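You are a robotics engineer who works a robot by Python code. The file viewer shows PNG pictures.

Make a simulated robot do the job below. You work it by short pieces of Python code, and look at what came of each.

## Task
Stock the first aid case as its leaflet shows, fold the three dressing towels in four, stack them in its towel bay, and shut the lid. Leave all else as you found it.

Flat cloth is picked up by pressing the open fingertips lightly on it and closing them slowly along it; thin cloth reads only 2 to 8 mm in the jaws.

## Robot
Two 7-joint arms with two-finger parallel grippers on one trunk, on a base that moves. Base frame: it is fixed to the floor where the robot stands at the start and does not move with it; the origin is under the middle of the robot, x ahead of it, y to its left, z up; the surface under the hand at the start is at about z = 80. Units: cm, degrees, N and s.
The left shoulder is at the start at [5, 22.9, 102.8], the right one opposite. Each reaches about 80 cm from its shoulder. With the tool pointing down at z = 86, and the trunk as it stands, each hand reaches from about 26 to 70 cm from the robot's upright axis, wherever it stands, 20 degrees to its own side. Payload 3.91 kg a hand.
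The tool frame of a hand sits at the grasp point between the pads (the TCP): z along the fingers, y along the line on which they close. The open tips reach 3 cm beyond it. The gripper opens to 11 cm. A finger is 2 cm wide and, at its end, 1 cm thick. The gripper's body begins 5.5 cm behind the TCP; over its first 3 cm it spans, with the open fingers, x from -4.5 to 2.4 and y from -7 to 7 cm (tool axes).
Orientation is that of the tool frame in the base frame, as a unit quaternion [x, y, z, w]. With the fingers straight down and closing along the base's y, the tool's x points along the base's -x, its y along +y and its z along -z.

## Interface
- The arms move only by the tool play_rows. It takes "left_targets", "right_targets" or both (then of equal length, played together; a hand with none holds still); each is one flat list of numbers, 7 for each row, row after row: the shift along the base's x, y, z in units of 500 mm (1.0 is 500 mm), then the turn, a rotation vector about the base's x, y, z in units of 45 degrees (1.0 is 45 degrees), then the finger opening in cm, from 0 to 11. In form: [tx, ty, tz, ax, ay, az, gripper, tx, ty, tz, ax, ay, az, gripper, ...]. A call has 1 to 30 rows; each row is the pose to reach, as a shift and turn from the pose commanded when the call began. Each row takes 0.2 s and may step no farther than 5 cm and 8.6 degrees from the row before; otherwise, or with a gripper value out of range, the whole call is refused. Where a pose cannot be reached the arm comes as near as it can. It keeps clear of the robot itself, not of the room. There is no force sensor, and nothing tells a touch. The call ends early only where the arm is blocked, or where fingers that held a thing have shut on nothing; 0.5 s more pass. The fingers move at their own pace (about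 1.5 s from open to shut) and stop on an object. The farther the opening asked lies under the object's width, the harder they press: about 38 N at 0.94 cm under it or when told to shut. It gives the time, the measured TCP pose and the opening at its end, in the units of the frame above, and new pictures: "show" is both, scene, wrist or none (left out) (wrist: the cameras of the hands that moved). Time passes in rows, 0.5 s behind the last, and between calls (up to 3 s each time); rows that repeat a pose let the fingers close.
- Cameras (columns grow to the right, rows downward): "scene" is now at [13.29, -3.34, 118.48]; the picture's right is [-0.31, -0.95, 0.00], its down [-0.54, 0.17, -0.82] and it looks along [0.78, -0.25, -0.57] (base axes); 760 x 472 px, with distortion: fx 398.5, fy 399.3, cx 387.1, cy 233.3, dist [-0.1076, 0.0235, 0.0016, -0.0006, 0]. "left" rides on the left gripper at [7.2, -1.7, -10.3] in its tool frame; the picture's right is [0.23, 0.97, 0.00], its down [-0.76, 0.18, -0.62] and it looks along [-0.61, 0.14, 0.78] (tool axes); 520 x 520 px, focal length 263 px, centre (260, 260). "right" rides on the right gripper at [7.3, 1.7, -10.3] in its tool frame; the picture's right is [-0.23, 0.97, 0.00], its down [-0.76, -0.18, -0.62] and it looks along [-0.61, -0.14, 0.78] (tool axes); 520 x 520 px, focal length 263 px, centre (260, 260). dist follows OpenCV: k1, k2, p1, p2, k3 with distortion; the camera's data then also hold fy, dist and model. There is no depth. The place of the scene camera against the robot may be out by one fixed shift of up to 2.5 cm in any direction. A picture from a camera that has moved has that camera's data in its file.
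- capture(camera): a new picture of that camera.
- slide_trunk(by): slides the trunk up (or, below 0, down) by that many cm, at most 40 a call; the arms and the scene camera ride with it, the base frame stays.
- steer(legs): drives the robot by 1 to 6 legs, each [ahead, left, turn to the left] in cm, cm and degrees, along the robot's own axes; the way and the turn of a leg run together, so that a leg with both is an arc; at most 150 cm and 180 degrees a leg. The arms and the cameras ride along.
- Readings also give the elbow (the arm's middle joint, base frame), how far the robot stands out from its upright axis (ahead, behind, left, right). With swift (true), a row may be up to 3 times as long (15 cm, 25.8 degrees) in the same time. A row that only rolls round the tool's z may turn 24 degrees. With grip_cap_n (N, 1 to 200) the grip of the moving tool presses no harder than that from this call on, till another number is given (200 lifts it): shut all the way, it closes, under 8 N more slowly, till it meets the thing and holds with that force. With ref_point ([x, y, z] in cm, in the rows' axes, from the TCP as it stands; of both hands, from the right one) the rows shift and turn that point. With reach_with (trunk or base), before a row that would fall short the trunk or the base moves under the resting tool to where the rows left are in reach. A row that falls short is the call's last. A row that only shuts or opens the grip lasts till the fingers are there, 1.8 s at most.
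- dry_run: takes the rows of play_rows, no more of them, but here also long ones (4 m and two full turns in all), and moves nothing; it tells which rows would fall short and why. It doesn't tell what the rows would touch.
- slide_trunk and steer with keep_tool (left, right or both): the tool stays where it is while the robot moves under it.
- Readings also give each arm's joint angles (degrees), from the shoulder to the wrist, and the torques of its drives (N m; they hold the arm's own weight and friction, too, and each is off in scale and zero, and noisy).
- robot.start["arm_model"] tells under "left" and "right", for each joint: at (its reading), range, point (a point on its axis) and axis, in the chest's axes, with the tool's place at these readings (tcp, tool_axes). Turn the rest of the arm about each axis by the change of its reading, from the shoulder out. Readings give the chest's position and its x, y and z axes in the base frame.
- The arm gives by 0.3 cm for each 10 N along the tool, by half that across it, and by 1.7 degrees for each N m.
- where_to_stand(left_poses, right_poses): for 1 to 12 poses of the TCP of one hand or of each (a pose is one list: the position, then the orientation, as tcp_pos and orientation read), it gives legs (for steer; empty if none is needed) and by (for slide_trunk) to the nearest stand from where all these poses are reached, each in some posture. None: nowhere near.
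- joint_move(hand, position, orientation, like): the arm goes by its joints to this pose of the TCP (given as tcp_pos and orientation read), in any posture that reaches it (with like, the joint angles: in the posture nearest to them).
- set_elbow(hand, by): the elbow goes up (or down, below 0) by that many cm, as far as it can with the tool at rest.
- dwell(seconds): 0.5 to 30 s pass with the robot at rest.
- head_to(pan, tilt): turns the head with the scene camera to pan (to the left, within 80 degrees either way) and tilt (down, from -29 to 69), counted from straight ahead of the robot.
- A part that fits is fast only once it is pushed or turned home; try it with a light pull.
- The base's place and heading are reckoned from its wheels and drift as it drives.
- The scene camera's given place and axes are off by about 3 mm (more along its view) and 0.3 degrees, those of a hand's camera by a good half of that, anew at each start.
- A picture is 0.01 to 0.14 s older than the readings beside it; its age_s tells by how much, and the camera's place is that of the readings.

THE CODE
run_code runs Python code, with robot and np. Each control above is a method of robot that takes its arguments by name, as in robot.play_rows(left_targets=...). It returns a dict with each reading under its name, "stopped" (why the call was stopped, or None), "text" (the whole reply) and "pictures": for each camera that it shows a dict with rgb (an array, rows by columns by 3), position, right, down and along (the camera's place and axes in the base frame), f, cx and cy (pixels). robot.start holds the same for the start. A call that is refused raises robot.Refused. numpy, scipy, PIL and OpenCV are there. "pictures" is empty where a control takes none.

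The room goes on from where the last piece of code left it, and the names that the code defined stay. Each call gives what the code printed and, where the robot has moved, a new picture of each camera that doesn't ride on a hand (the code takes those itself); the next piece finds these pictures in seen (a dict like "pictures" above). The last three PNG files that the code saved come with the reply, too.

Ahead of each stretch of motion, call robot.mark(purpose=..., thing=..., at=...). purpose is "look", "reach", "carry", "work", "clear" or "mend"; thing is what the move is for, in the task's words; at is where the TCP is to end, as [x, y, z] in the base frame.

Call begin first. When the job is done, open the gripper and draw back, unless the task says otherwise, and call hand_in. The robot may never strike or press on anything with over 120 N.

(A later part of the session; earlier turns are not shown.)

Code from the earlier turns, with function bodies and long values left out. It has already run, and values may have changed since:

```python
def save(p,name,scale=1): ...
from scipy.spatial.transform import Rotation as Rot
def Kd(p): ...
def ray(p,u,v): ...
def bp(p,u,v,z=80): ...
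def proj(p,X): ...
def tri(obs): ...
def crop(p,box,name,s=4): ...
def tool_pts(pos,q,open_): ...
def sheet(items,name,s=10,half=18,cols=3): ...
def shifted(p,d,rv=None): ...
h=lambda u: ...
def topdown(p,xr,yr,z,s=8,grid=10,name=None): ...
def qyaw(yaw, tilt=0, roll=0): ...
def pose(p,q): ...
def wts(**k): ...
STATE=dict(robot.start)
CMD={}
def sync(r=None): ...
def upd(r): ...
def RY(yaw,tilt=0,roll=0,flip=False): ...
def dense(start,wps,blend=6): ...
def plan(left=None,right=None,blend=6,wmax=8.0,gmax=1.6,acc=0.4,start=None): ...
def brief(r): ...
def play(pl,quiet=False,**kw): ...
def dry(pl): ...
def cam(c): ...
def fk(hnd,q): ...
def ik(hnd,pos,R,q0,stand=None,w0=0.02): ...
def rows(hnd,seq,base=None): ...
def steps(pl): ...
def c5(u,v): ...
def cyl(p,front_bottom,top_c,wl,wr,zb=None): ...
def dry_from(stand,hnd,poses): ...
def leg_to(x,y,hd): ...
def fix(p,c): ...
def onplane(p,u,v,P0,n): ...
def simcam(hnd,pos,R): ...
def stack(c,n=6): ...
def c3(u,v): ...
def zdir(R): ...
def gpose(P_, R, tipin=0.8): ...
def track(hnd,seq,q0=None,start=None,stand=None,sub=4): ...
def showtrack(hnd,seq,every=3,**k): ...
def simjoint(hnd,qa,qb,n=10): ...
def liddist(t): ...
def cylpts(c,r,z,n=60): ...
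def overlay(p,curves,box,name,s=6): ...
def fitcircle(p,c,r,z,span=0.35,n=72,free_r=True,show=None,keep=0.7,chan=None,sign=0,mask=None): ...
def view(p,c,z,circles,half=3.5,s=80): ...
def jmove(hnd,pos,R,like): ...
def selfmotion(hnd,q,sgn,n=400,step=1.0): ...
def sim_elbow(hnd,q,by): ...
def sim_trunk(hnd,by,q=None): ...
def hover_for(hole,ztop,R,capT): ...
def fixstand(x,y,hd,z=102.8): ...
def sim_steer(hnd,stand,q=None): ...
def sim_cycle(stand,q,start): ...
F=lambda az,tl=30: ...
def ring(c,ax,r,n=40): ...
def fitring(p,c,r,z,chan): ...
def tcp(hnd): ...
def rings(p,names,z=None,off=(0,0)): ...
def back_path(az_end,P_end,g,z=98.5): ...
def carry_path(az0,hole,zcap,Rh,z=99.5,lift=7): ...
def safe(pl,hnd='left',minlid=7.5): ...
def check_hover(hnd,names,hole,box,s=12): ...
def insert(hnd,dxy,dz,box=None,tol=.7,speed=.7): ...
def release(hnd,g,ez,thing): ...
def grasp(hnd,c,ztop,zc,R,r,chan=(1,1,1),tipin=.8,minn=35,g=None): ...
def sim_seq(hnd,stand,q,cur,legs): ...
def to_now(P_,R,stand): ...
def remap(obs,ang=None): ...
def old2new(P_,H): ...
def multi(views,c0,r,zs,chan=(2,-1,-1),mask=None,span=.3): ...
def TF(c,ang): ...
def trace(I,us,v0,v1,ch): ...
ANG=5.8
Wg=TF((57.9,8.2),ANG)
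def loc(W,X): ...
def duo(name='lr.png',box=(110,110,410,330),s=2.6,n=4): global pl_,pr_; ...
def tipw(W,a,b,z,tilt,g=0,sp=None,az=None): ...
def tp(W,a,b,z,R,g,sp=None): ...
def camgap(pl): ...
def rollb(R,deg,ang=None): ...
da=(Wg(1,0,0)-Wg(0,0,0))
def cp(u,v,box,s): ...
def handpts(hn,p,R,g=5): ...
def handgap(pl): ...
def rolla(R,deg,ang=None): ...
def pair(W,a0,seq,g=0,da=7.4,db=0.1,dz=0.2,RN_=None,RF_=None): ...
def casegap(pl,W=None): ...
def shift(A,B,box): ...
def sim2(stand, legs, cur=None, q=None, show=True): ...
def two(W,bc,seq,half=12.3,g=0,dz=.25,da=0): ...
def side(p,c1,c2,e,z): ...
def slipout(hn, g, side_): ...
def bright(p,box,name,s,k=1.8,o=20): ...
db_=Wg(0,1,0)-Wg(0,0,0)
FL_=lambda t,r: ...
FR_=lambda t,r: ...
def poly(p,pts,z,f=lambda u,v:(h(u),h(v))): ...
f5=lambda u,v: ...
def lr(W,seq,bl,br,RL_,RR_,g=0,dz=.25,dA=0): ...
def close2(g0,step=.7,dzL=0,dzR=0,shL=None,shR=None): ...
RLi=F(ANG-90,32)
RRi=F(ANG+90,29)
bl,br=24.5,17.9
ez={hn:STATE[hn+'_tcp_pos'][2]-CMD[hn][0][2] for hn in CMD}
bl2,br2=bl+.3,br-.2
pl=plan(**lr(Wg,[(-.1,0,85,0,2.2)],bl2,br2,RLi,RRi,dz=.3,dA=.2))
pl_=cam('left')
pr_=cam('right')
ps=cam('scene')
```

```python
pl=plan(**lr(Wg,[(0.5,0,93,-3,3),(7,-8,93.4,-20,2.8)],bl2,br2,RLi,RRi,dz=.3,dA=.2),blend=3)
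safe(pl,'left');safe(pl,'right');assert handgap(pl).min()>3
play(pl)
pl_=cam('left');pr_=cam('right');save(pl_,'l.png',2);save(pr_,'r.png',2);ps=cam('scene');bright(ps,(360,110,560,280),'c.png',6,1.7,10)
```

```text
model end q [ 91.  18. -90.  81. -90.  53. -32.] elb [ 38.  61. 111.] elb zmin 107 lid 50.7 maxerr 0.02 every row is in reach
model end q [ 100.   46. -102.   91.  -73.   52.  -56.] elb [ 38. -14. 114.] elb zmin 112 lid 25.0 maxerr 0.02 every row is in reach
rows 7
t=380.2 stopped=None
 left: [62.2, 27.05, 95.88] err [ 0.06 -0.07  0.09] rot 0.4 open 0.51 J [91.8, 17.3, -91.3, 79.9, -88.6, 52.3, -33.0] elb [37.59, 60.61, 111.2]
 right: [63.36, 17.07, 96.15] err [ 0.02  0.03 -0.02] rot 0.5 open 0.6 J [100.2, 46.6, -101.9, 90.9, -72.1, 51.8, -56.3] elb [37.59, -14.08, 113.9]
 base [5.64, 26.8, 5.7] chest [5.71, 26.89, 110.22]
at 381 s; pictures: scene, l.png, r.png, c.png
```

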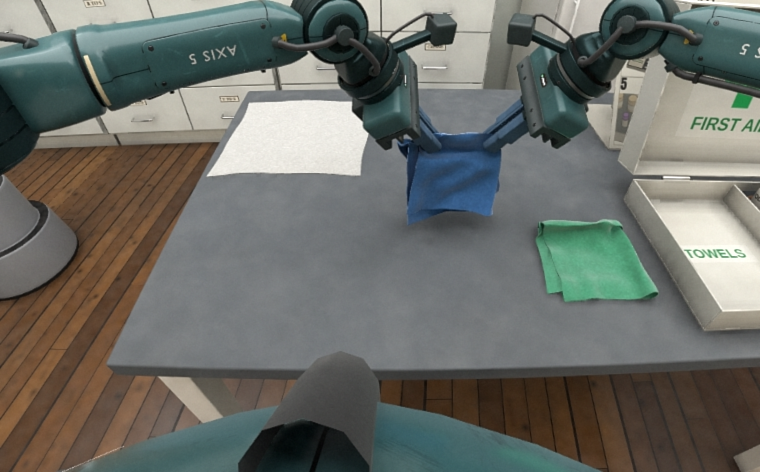

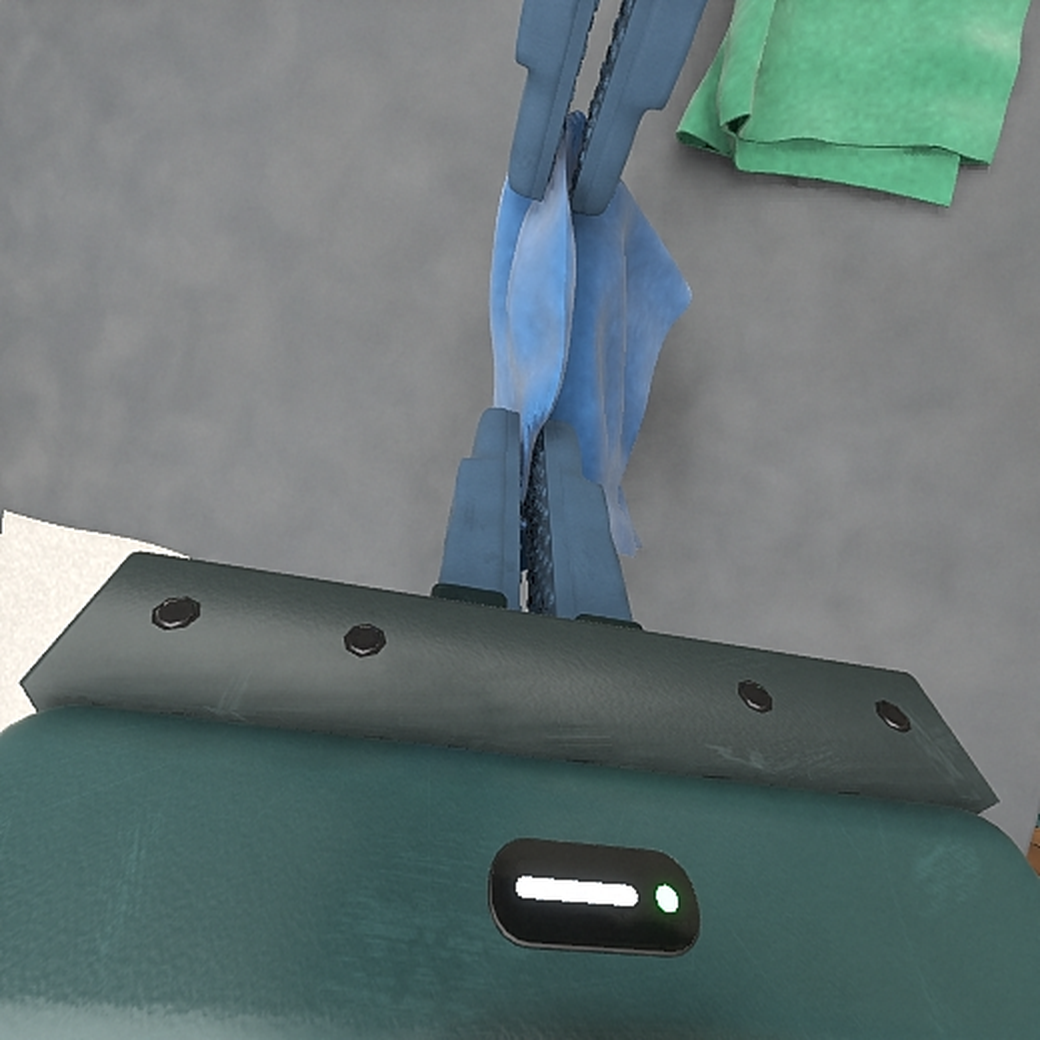

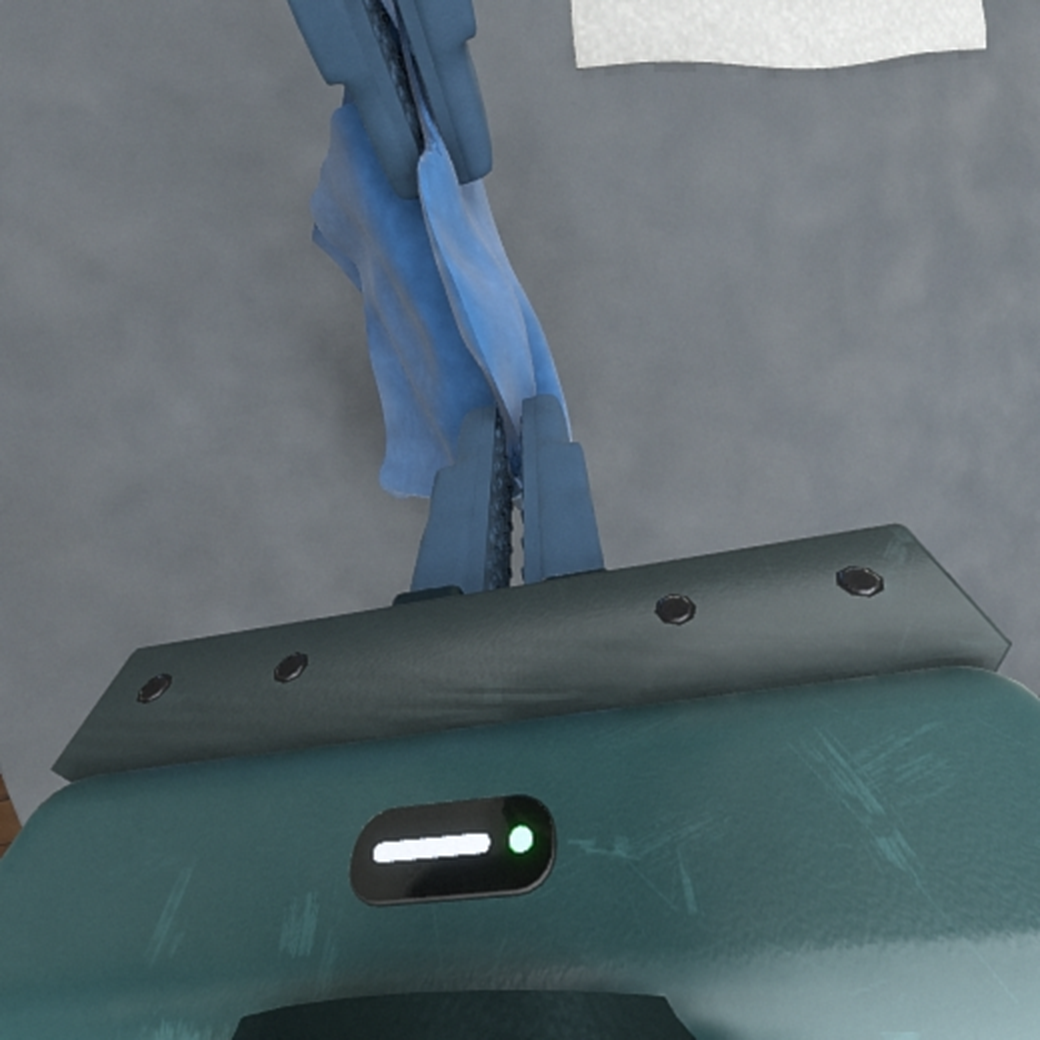

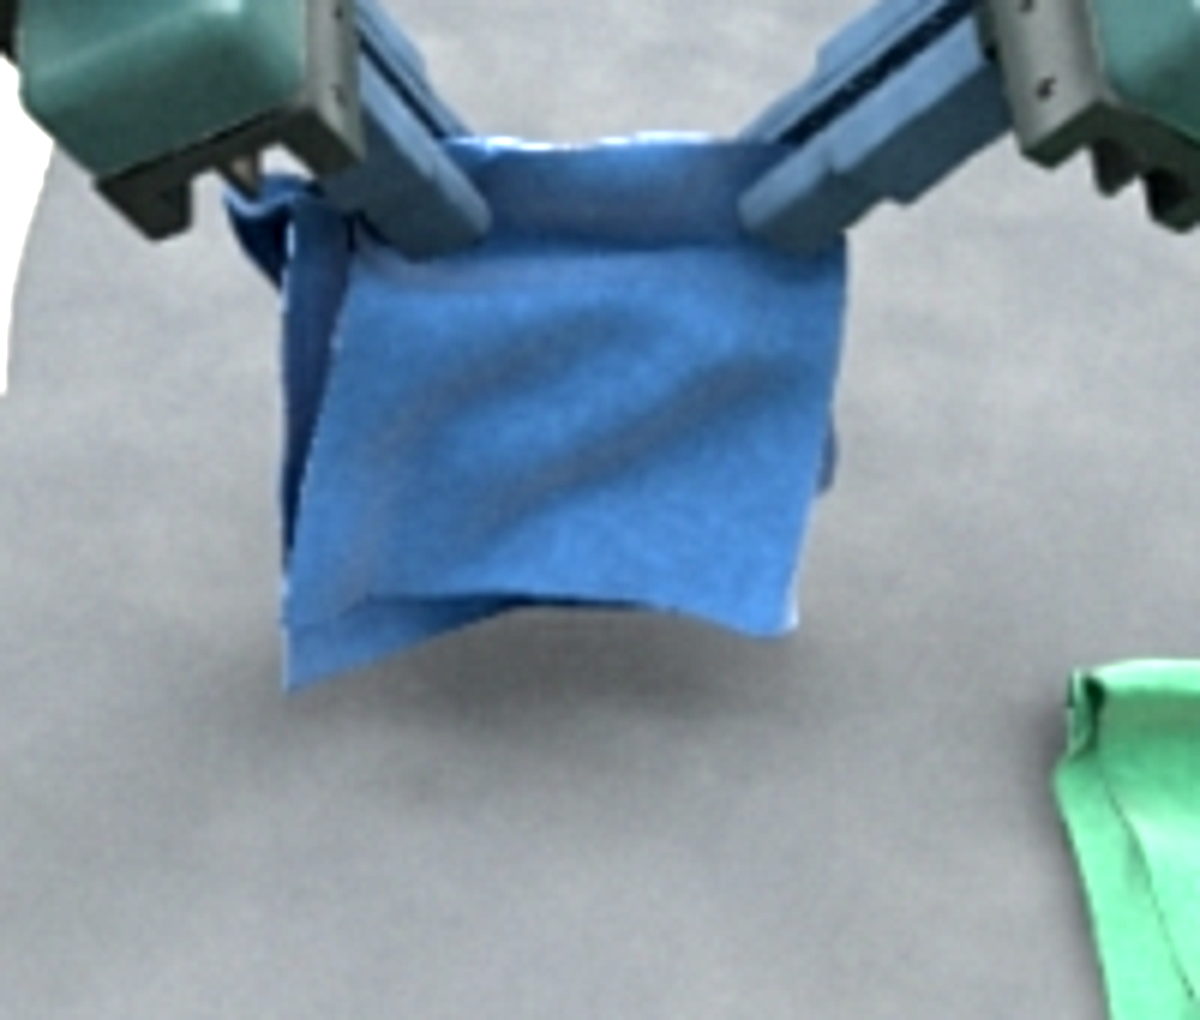

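```python
pl=plan(**lr(Wg,[(4.6,-8,91,-25,2.4),(-1.2,-8,87.2,-30,2.6),(-6,-8,83.8,-35,2.6),(-9,-8,81.5,-38,2.2)],bl2,br2,RLi,RRi,dz=.3,dA=.2),blend=2.5)
safe(pl,'left');safe(pl,'right');assert handgap(pl).min()>3;print([handpts(hn,*pl[hn][-1][:2],.6)[:,2].min().round(1) for hn in pl])
play(pl)
pl_=cam('left');pr_=cam('right');save(pl_,'l.png',2);save(pr_,'r.png',2)
```

```text
model end q [  75.   24. -104.  121. -159.   58.   17.] elb [ 35.  64. 102.] elb zmin 102 lid 51.1 maxerr 0.01 every row is in reach
model end q [  80.   67. -110.  133. -151.   35.   -6.] elb [ 29. -22. 107.] elb zmin 107 lid 25.7 maxerr 0.01 every row is in reach
[np.float64(80.3), np.float64(80.6)]
rows 10
t=384.0 stopped=None
 left: [45.55, 25.41, 83.55] err [ 0.02 -0.02  0.05] rot 0.3 open 0.51 J [74.8, 24.3, -103.9, 120.7, -158.4, 57.2, 16.6] elb [35.01, 64.01, 101.99]
 right: [46.69, 15.43, 83.9] err [-0.01  0.08  0.03] rot 0.2 open 0.57 J [80.3, 67.6, -110.7, 133.5, -151.7, 34.6, -5.3] elb [29.1, -21.81, 107.21]
 base [5.64, 26.8, 5.7] chest [5.72, 26.9, 110.12]
at 384 s; pictures: scene, l.png, r.png
```

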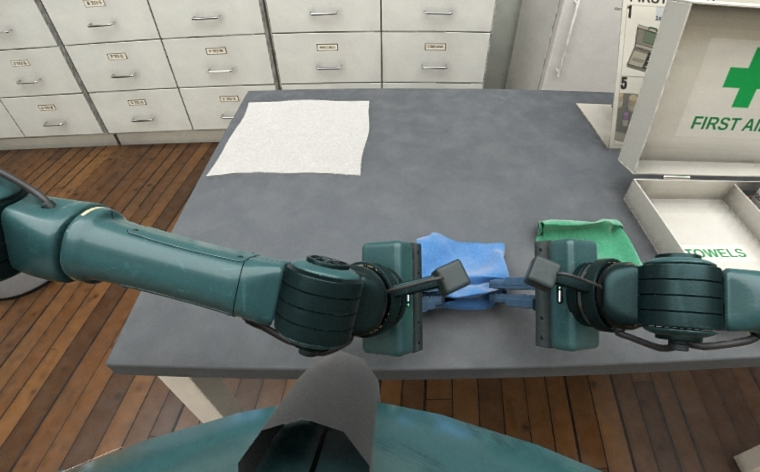

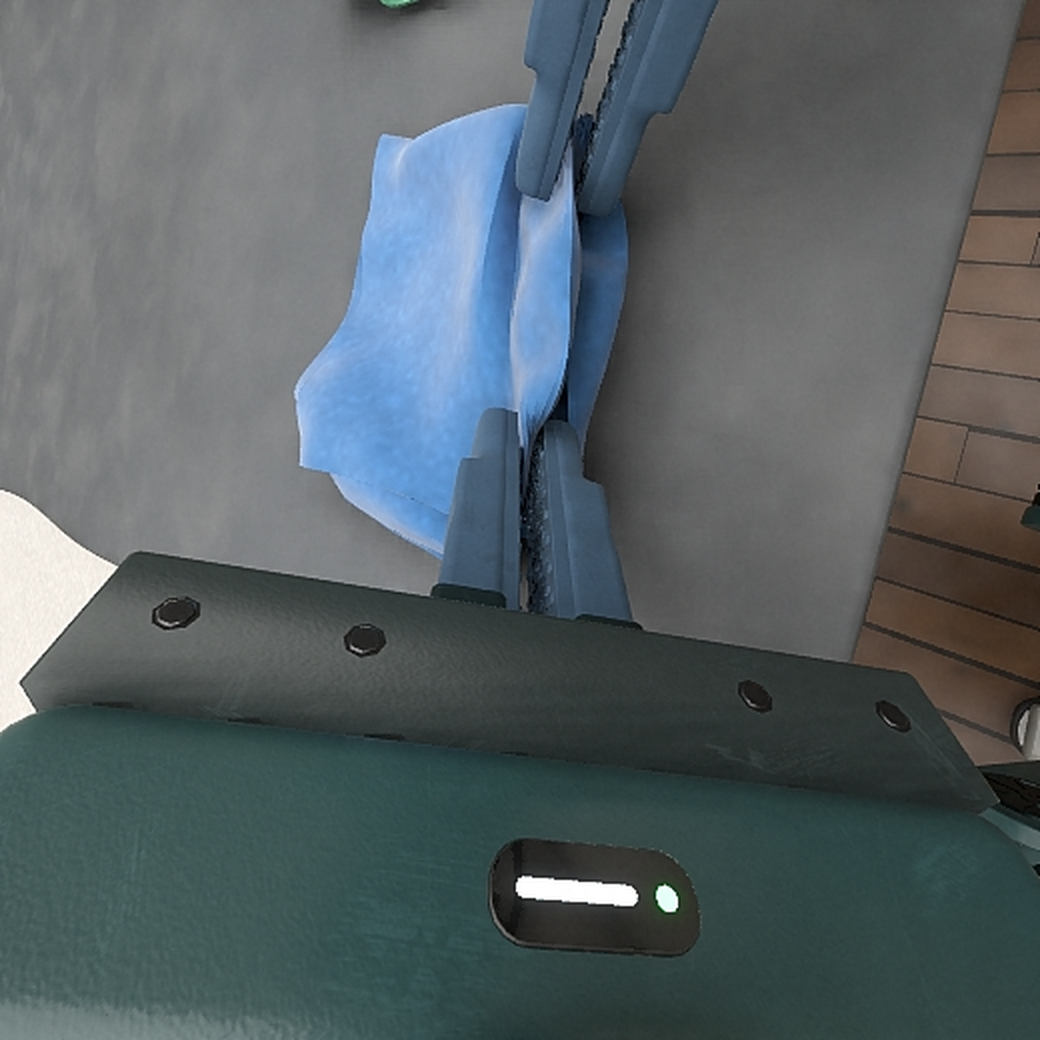

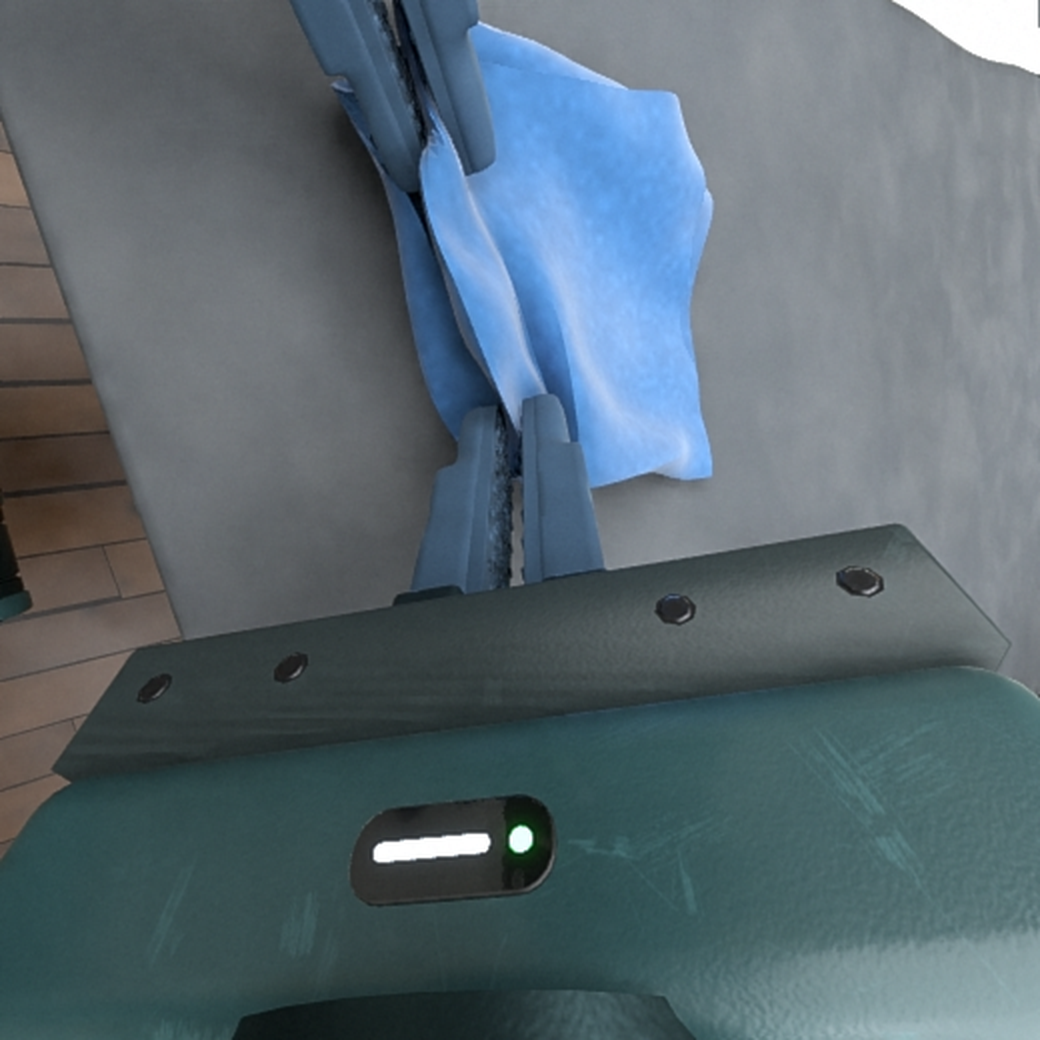

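```python
for z in(80.3,81.3):
    print(z,[loc(Wg,bp(pl_,h(u),h(v),z)) for u,v in((626,225),(618,320),(585,440))],[loc(Wg,bp(pr_,h(u),h(v),z+.3)) for u,v in((440,420),(405,290),(385,180))])
for o in([(pl_,h(381),h(135)),(pr_,h(711),h(477))],[(pl_,h(301),h(465)),(pr_,h(677),h(93))],[(pl_,h(297),h(388)),(pr_,h(712),h(197))]):
    X,e=tri(o);print(loc(Wg,X),e)
ps=cam('scene');bright(ps,(400,215,550,330),'c.png',8,1.5,10)
```

```text
80.3 [array([-10.15,  10.  ,  80.3 ]), array([-10.51,  12.65,  80.3 ]), array([-10.26,  16.15,  80.3 ])] [array([-10.46,  10.62,  80.6 ]), array([-10.64,  14.27,  80.6 ]), array([-10.5 ,  17.16,  80.6 ])]
81.3 [array([-10.61,  10.51,  81.3 ]), array([-10.94,  12.98,  81.3 ]), array([-10.72,  16.23,  81.3 ])] [array([-10.89,  10.54,  81.6 ]), array([-11.06,  13.95,  81.6 ]), array([-10.94,  16.63,  81.6 ])]
[-0.41  6.76 81.27] [0.15, 0.15]
[-2.17 18.59 83.64] [0.07, 0.07]
[-0.3  16.12 82.91] [0.12, 0.12]
at 384 s; pictures: c.png
```

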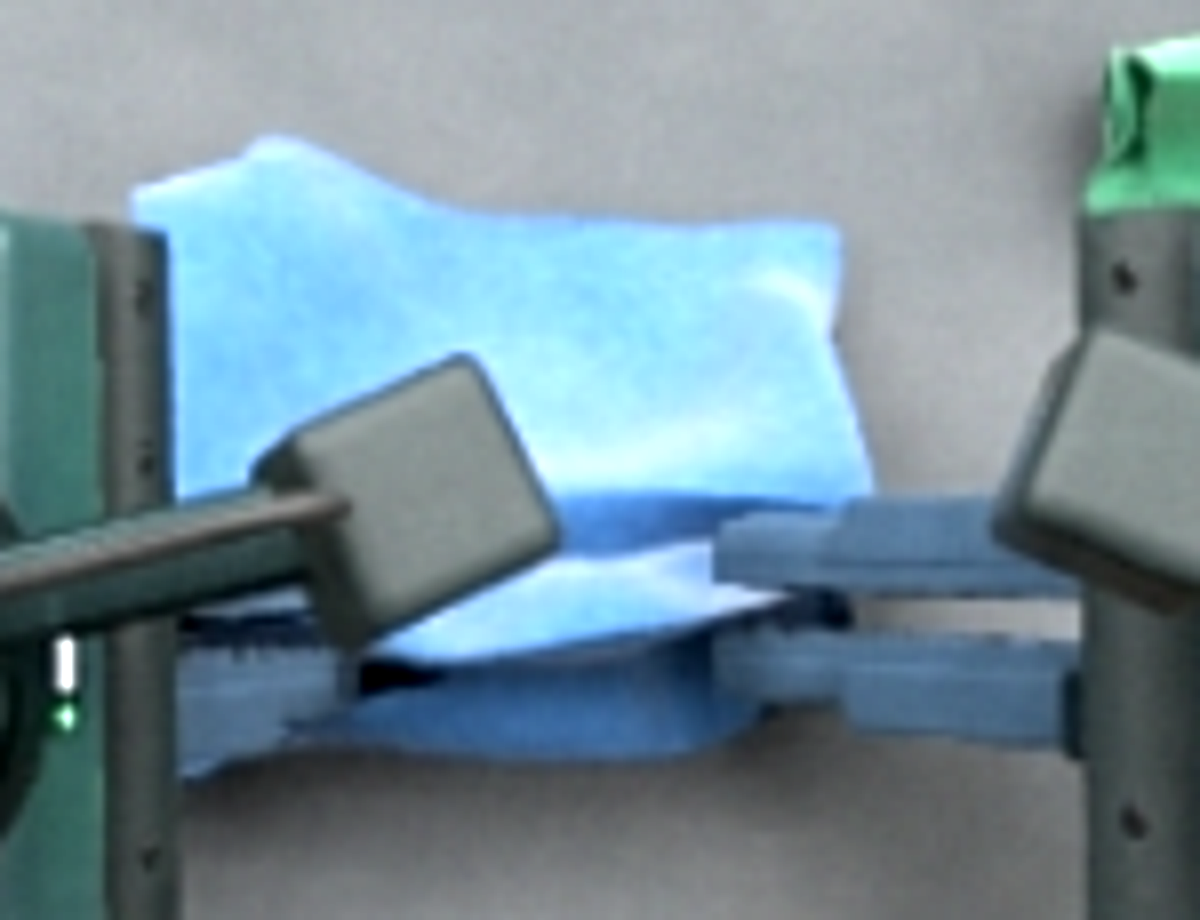

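```python
robot.mark(purpose="mend", thing="blue dressing towel, straighten the lower half", at=list(Wg(-5,18,90)))
pl=plan(**lr(Wg,[(-8,-8,85,-38,2.4),(-2,-8,89,-38,2.4)],bl2,br2,RLi,RRi,dz=.3,dA=.2),blend=2.5)
safe(pl,'left');safe(pl,'right')
play(pl)
pl_=cam('left');pr_=cam('right');save(pl_,'l.png',2);save(pr_,'r.png',2);ps=cam('scene');bright(ps,(380,160,550,320),'c.png',6,1.7,10)
```

```text
model end q [  87.   25.  -99.  113. -138.   51.    6.] elb [ 36.  64. 108.] elb zmin 103 lid 56.1 maxerr 0.02 every row is in reach
model end q [  98.   63. -110.  124. -120.   35.  -23.] elb [ 31. -20. 112.] elb zmin 108 lid 34.8 maxerr 0.02 every row is in reach
rows 6
t=386.2 stopped=None
 left: [52.45, 26.08, 91.02] err [-0.04 -0.06  0.02] rot 0.3 open 0.51 J [86.7, 24.8, -99.1, 113.0, -138.5, 50.6, 5.8] elb [35.91, 64.3, 108.29]
 right: [53.62, 16.09, 91.3] err [-0.05  0.03 -0.07] rot 0.1 open 0.57 J [97.2, 62.7, -110.5, 124.6, -121.1, 34.8, -22.6] elb [31.49, -20.29, 111.6]
 base [5.64, 26.8, 5.7] chest [5.73, 26.88, 110.26]
at 386 s; pictures: scene, l.png, r.png, c.png
```

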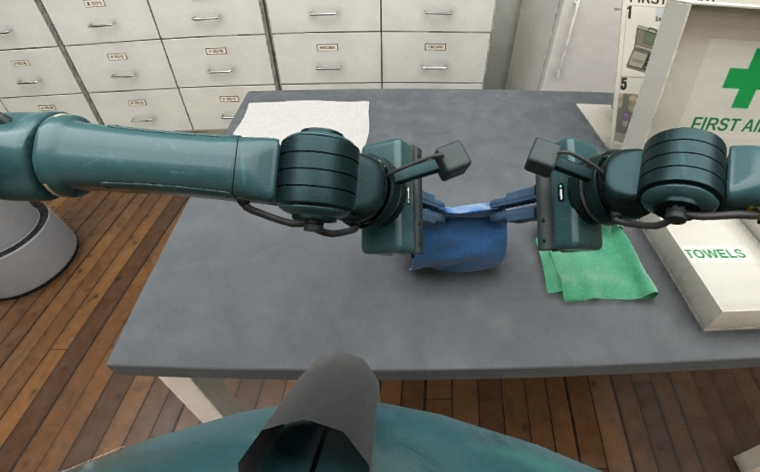

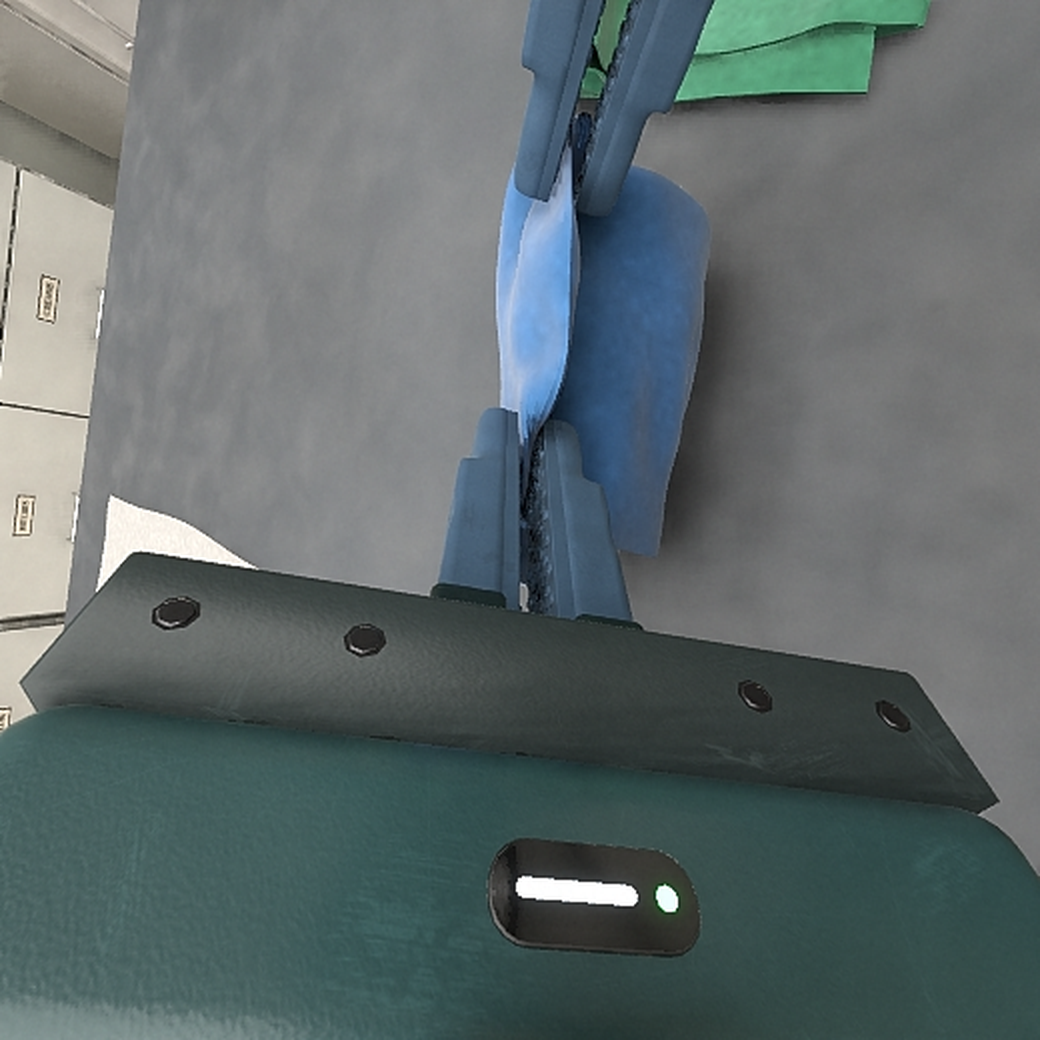

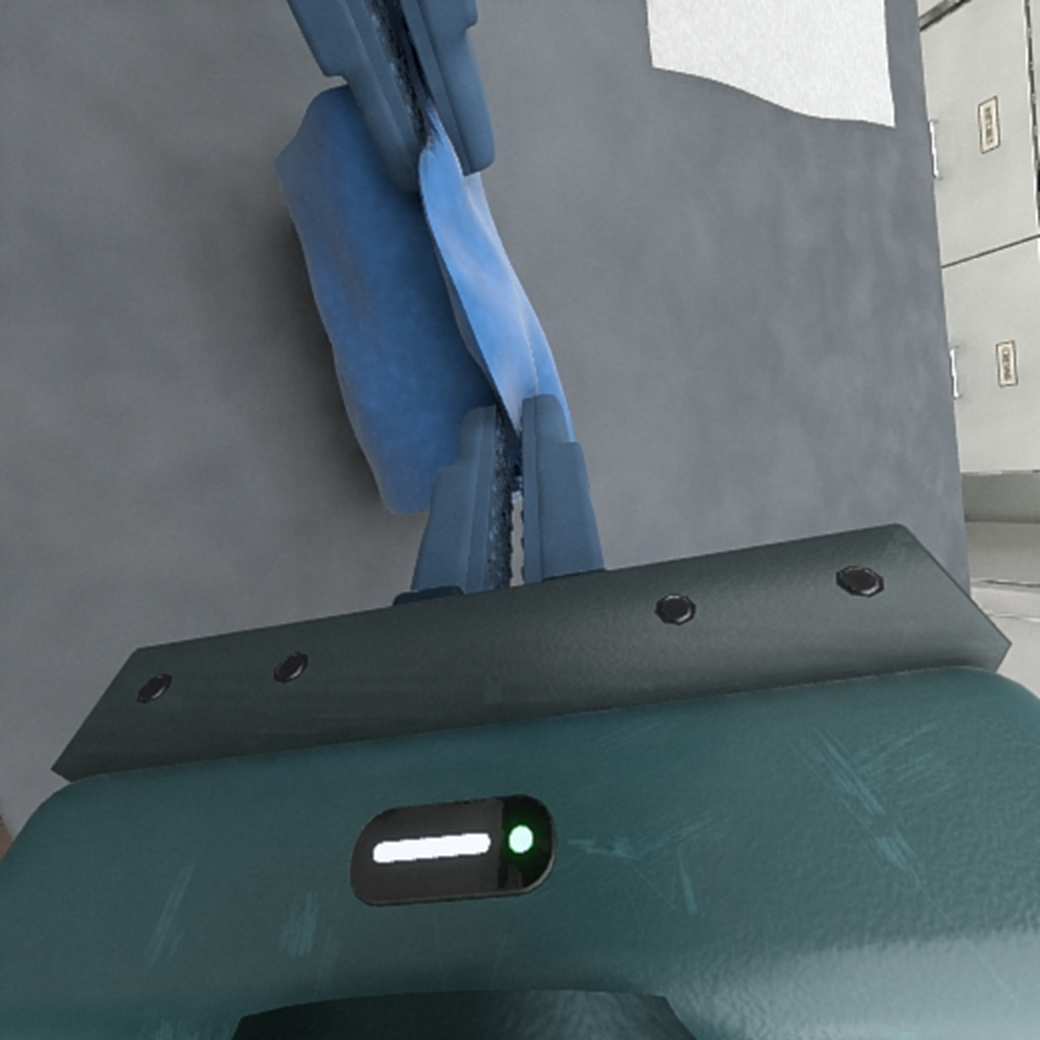

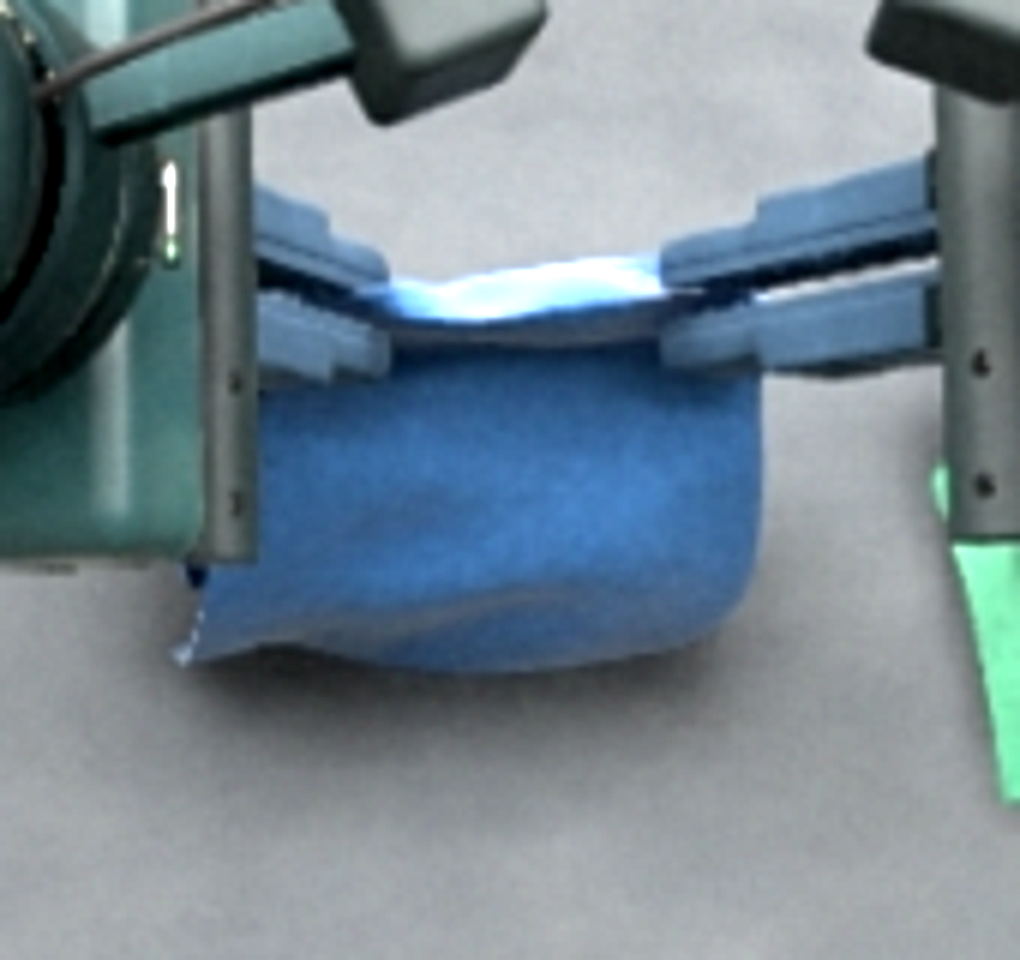

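```python
def tilted(a,bc,z,th,half=3.55,g=0,sp=None,roll=0):
    # ridge turned about the a axis; left end down for th>0
    Rt=Rot.from_rotvec(np.radians(-th)*da);c=Wg(a,bc,z);v=Rt.apply(db_)
    RL_=Rt*rollb(RLi,roll);RR_=Rt*rollb(RRi,roll)
    L=(gpose(c+half*v,RL_,0),RL_,g);R_=(gpose(c-half*v+.2*da+[0,0,.3],RR_,0),RR_,g)
    return (L+((sp,) if sp else ()),R_+((sp,) if sp else ()))
def tw(seq): 
    w=[tilted(*s[:4],sp=s[4],roll=s[5] if len(s)>5 else 0) for s in seq];return dict(left=[a for a,b in w],right=[b for a,b in w])
bc2=(bl2+br2)/2-8;print(bc2,(bl2-br2)/2)
pl=plan(**tw([(-1,bc2,95,5,3,-18),(0,bc2,100,35,3,-5),(0,bc2,102,68,3,0)]),blend=3)
top=tilted(0,bc2,102,68)
for dz in(3,-1,3,-1,0,0):
    for i,hn in enumerate(('left','right')): pl[hn].append((top[i][0]+[0,0,dz],top[i][1],0))
print(zdir(top[0][1]),zdir(top[1][1]),handgap(pl).min(),casegap(pl));safe(pl,'left');safe(pl,'right');assert handgap(pl).min()>3
robot.mark(purpose="mend", thing="blue dressing towel, shake out the tucked corner", at=list(top[0][0]))
play(pl)
pl_=cam('left');pr_=cam('right');save(pl_,'l.png',2);save(pr_,'r.png',2);ps=cam('scene');bright(ps,(370,50,560,270),'c.png',5,1.7,10)
```

```text
13.25 3.5500000000000007
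[ 0.1  -0.98  0.17] [ 0.06 -0.63 -0.78] 3.9 {'left': array([34.8, 36.3, 36.7, 53.1, 53.8, 35.6]), 'right': array([22.2, 22.9, 27.6, 38.8, 38.1, 26.1])}
model end q [ 46.  20. -51.  82. -40.  46. -85.] elb [30. 61. 91.] elb zmin 90 lid 55.0 maxerr 0.01 every row is in reach
model end q [ 123.   -0. -120.   67.  -71.  111.  -39.] elb [ 39.   9. 127.] elb zmin 113 lid 32.1 maxerr 0.02 every row is in reach
rows 18
t=390.1 stopped=None
 left: [56.17, 25.66, 98.18] err [ 0.04  0.02 -0.01] rot 0.2 open 0.48 J [46.0, 19.0, -49.8, 81.8, -41.7, 46.1, -83.9] elb [29.71, 61.08, 90.39]
 right: [56.73, 21.92, 107.85] err [ 0.03 -0.04 -0.07] rot 0.2 open 0.55 J [126.0, -1.2, -124.7, 67.3, -66.6, 108.7, -40.0] elb [38.4, 9.59, 127.49]
 base [5.64, 26.8, 5.7] chest [5.76, 26.9, 110.21]
at 391 s; pictures: scene, l.png, r.png, c.png
```

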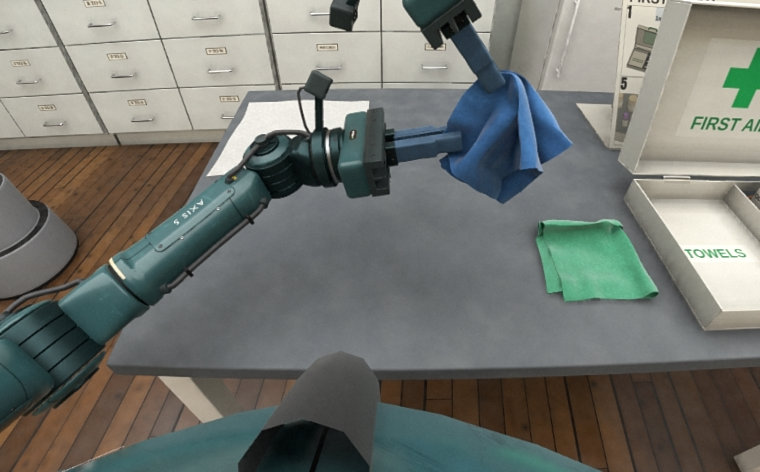

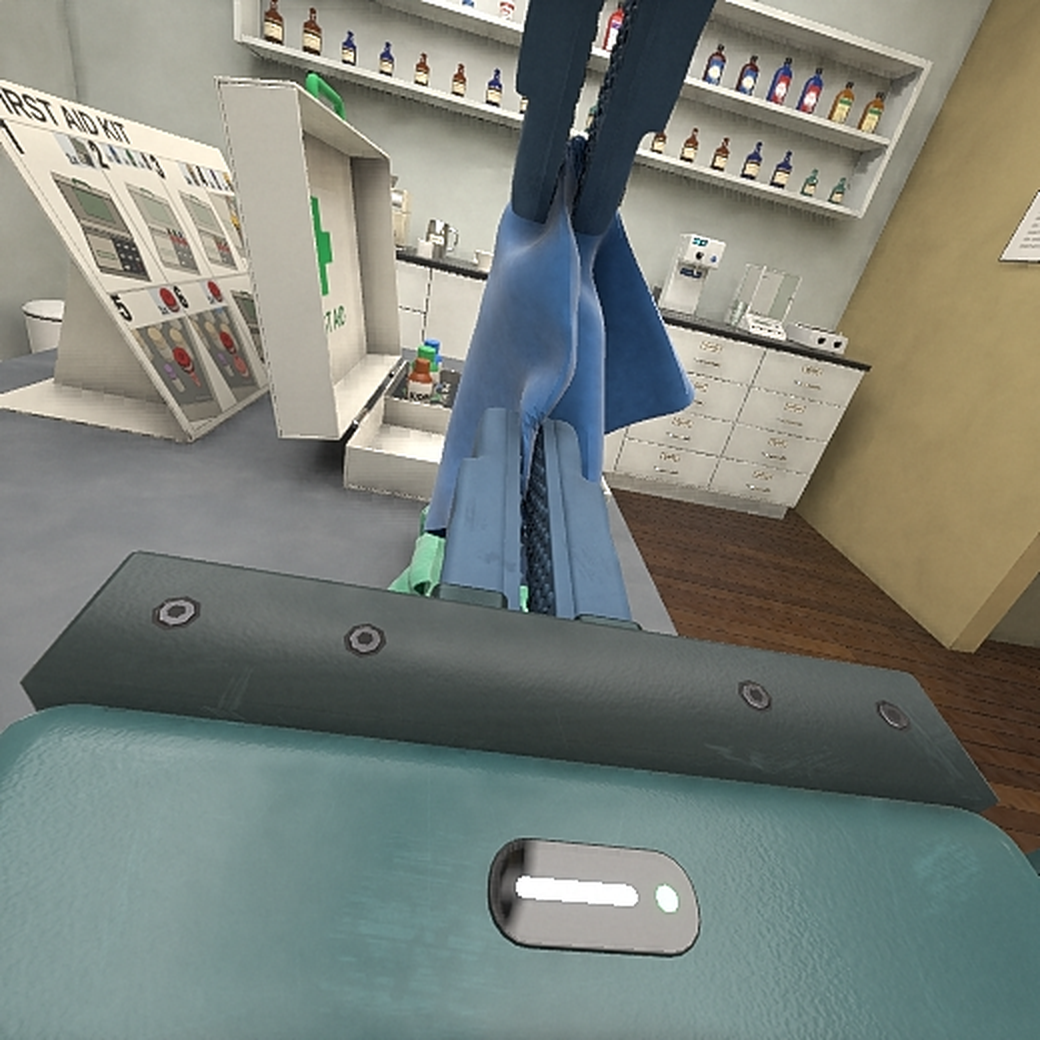

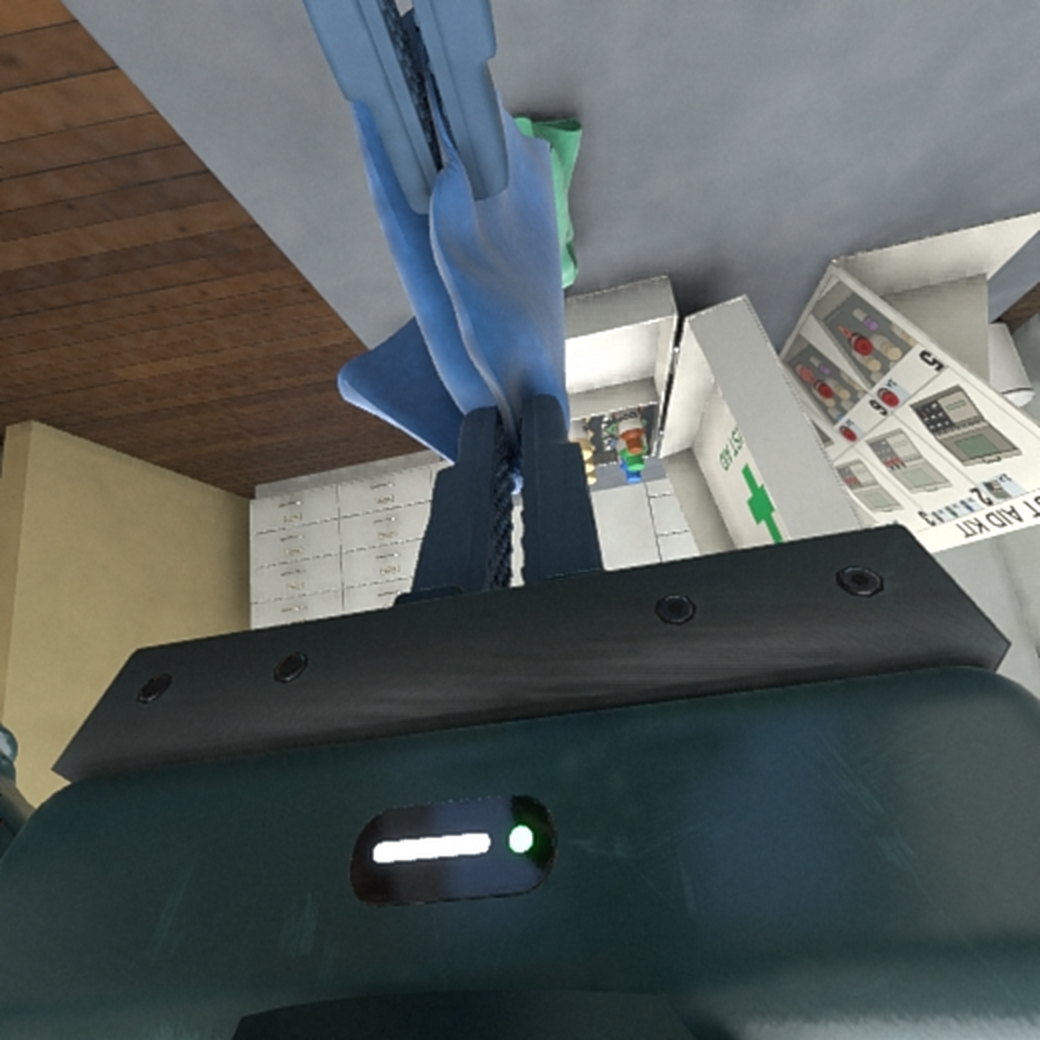

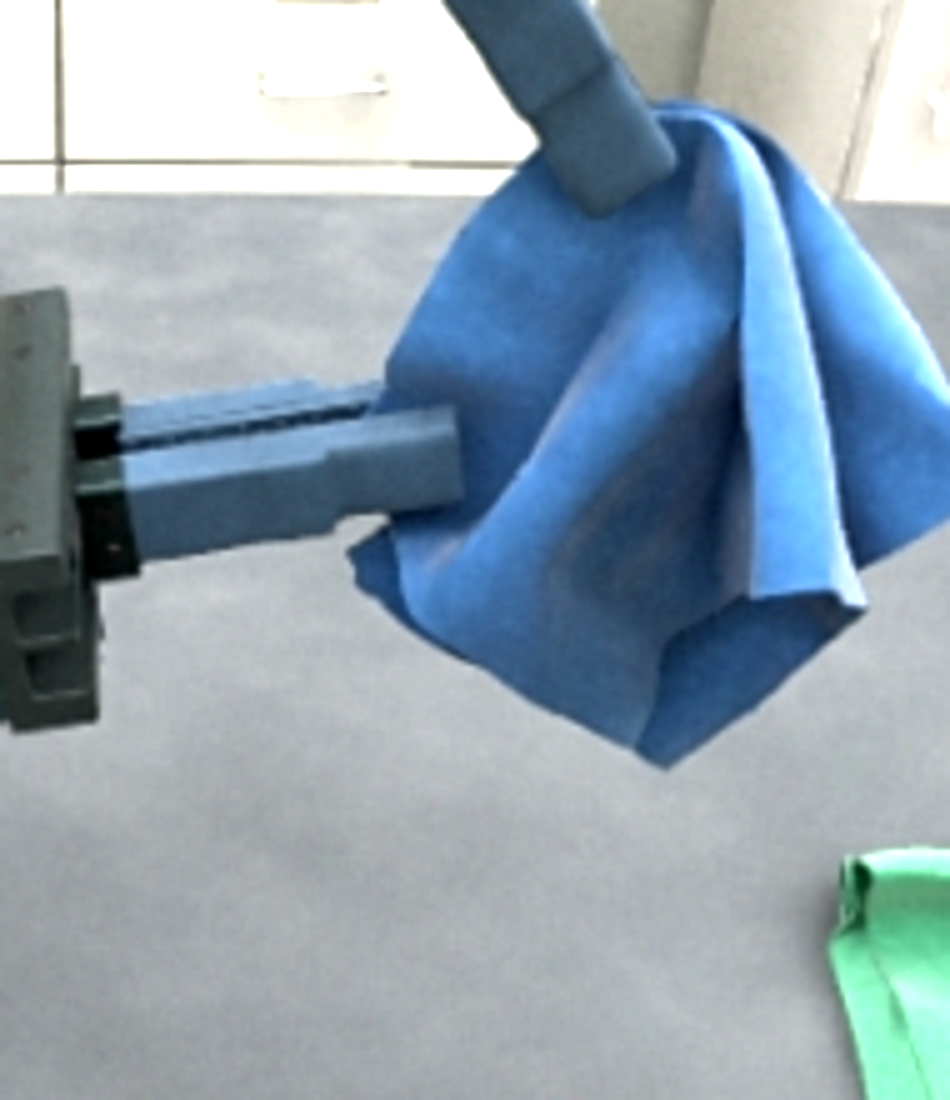

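```python
import inspect
ps=cam('scene');save(ps,'s.png',2)
duo(box=(0,0,520,520),s=1.5,n=1)
```

```text
at 393 s; pictures: s.png, lr.png
```

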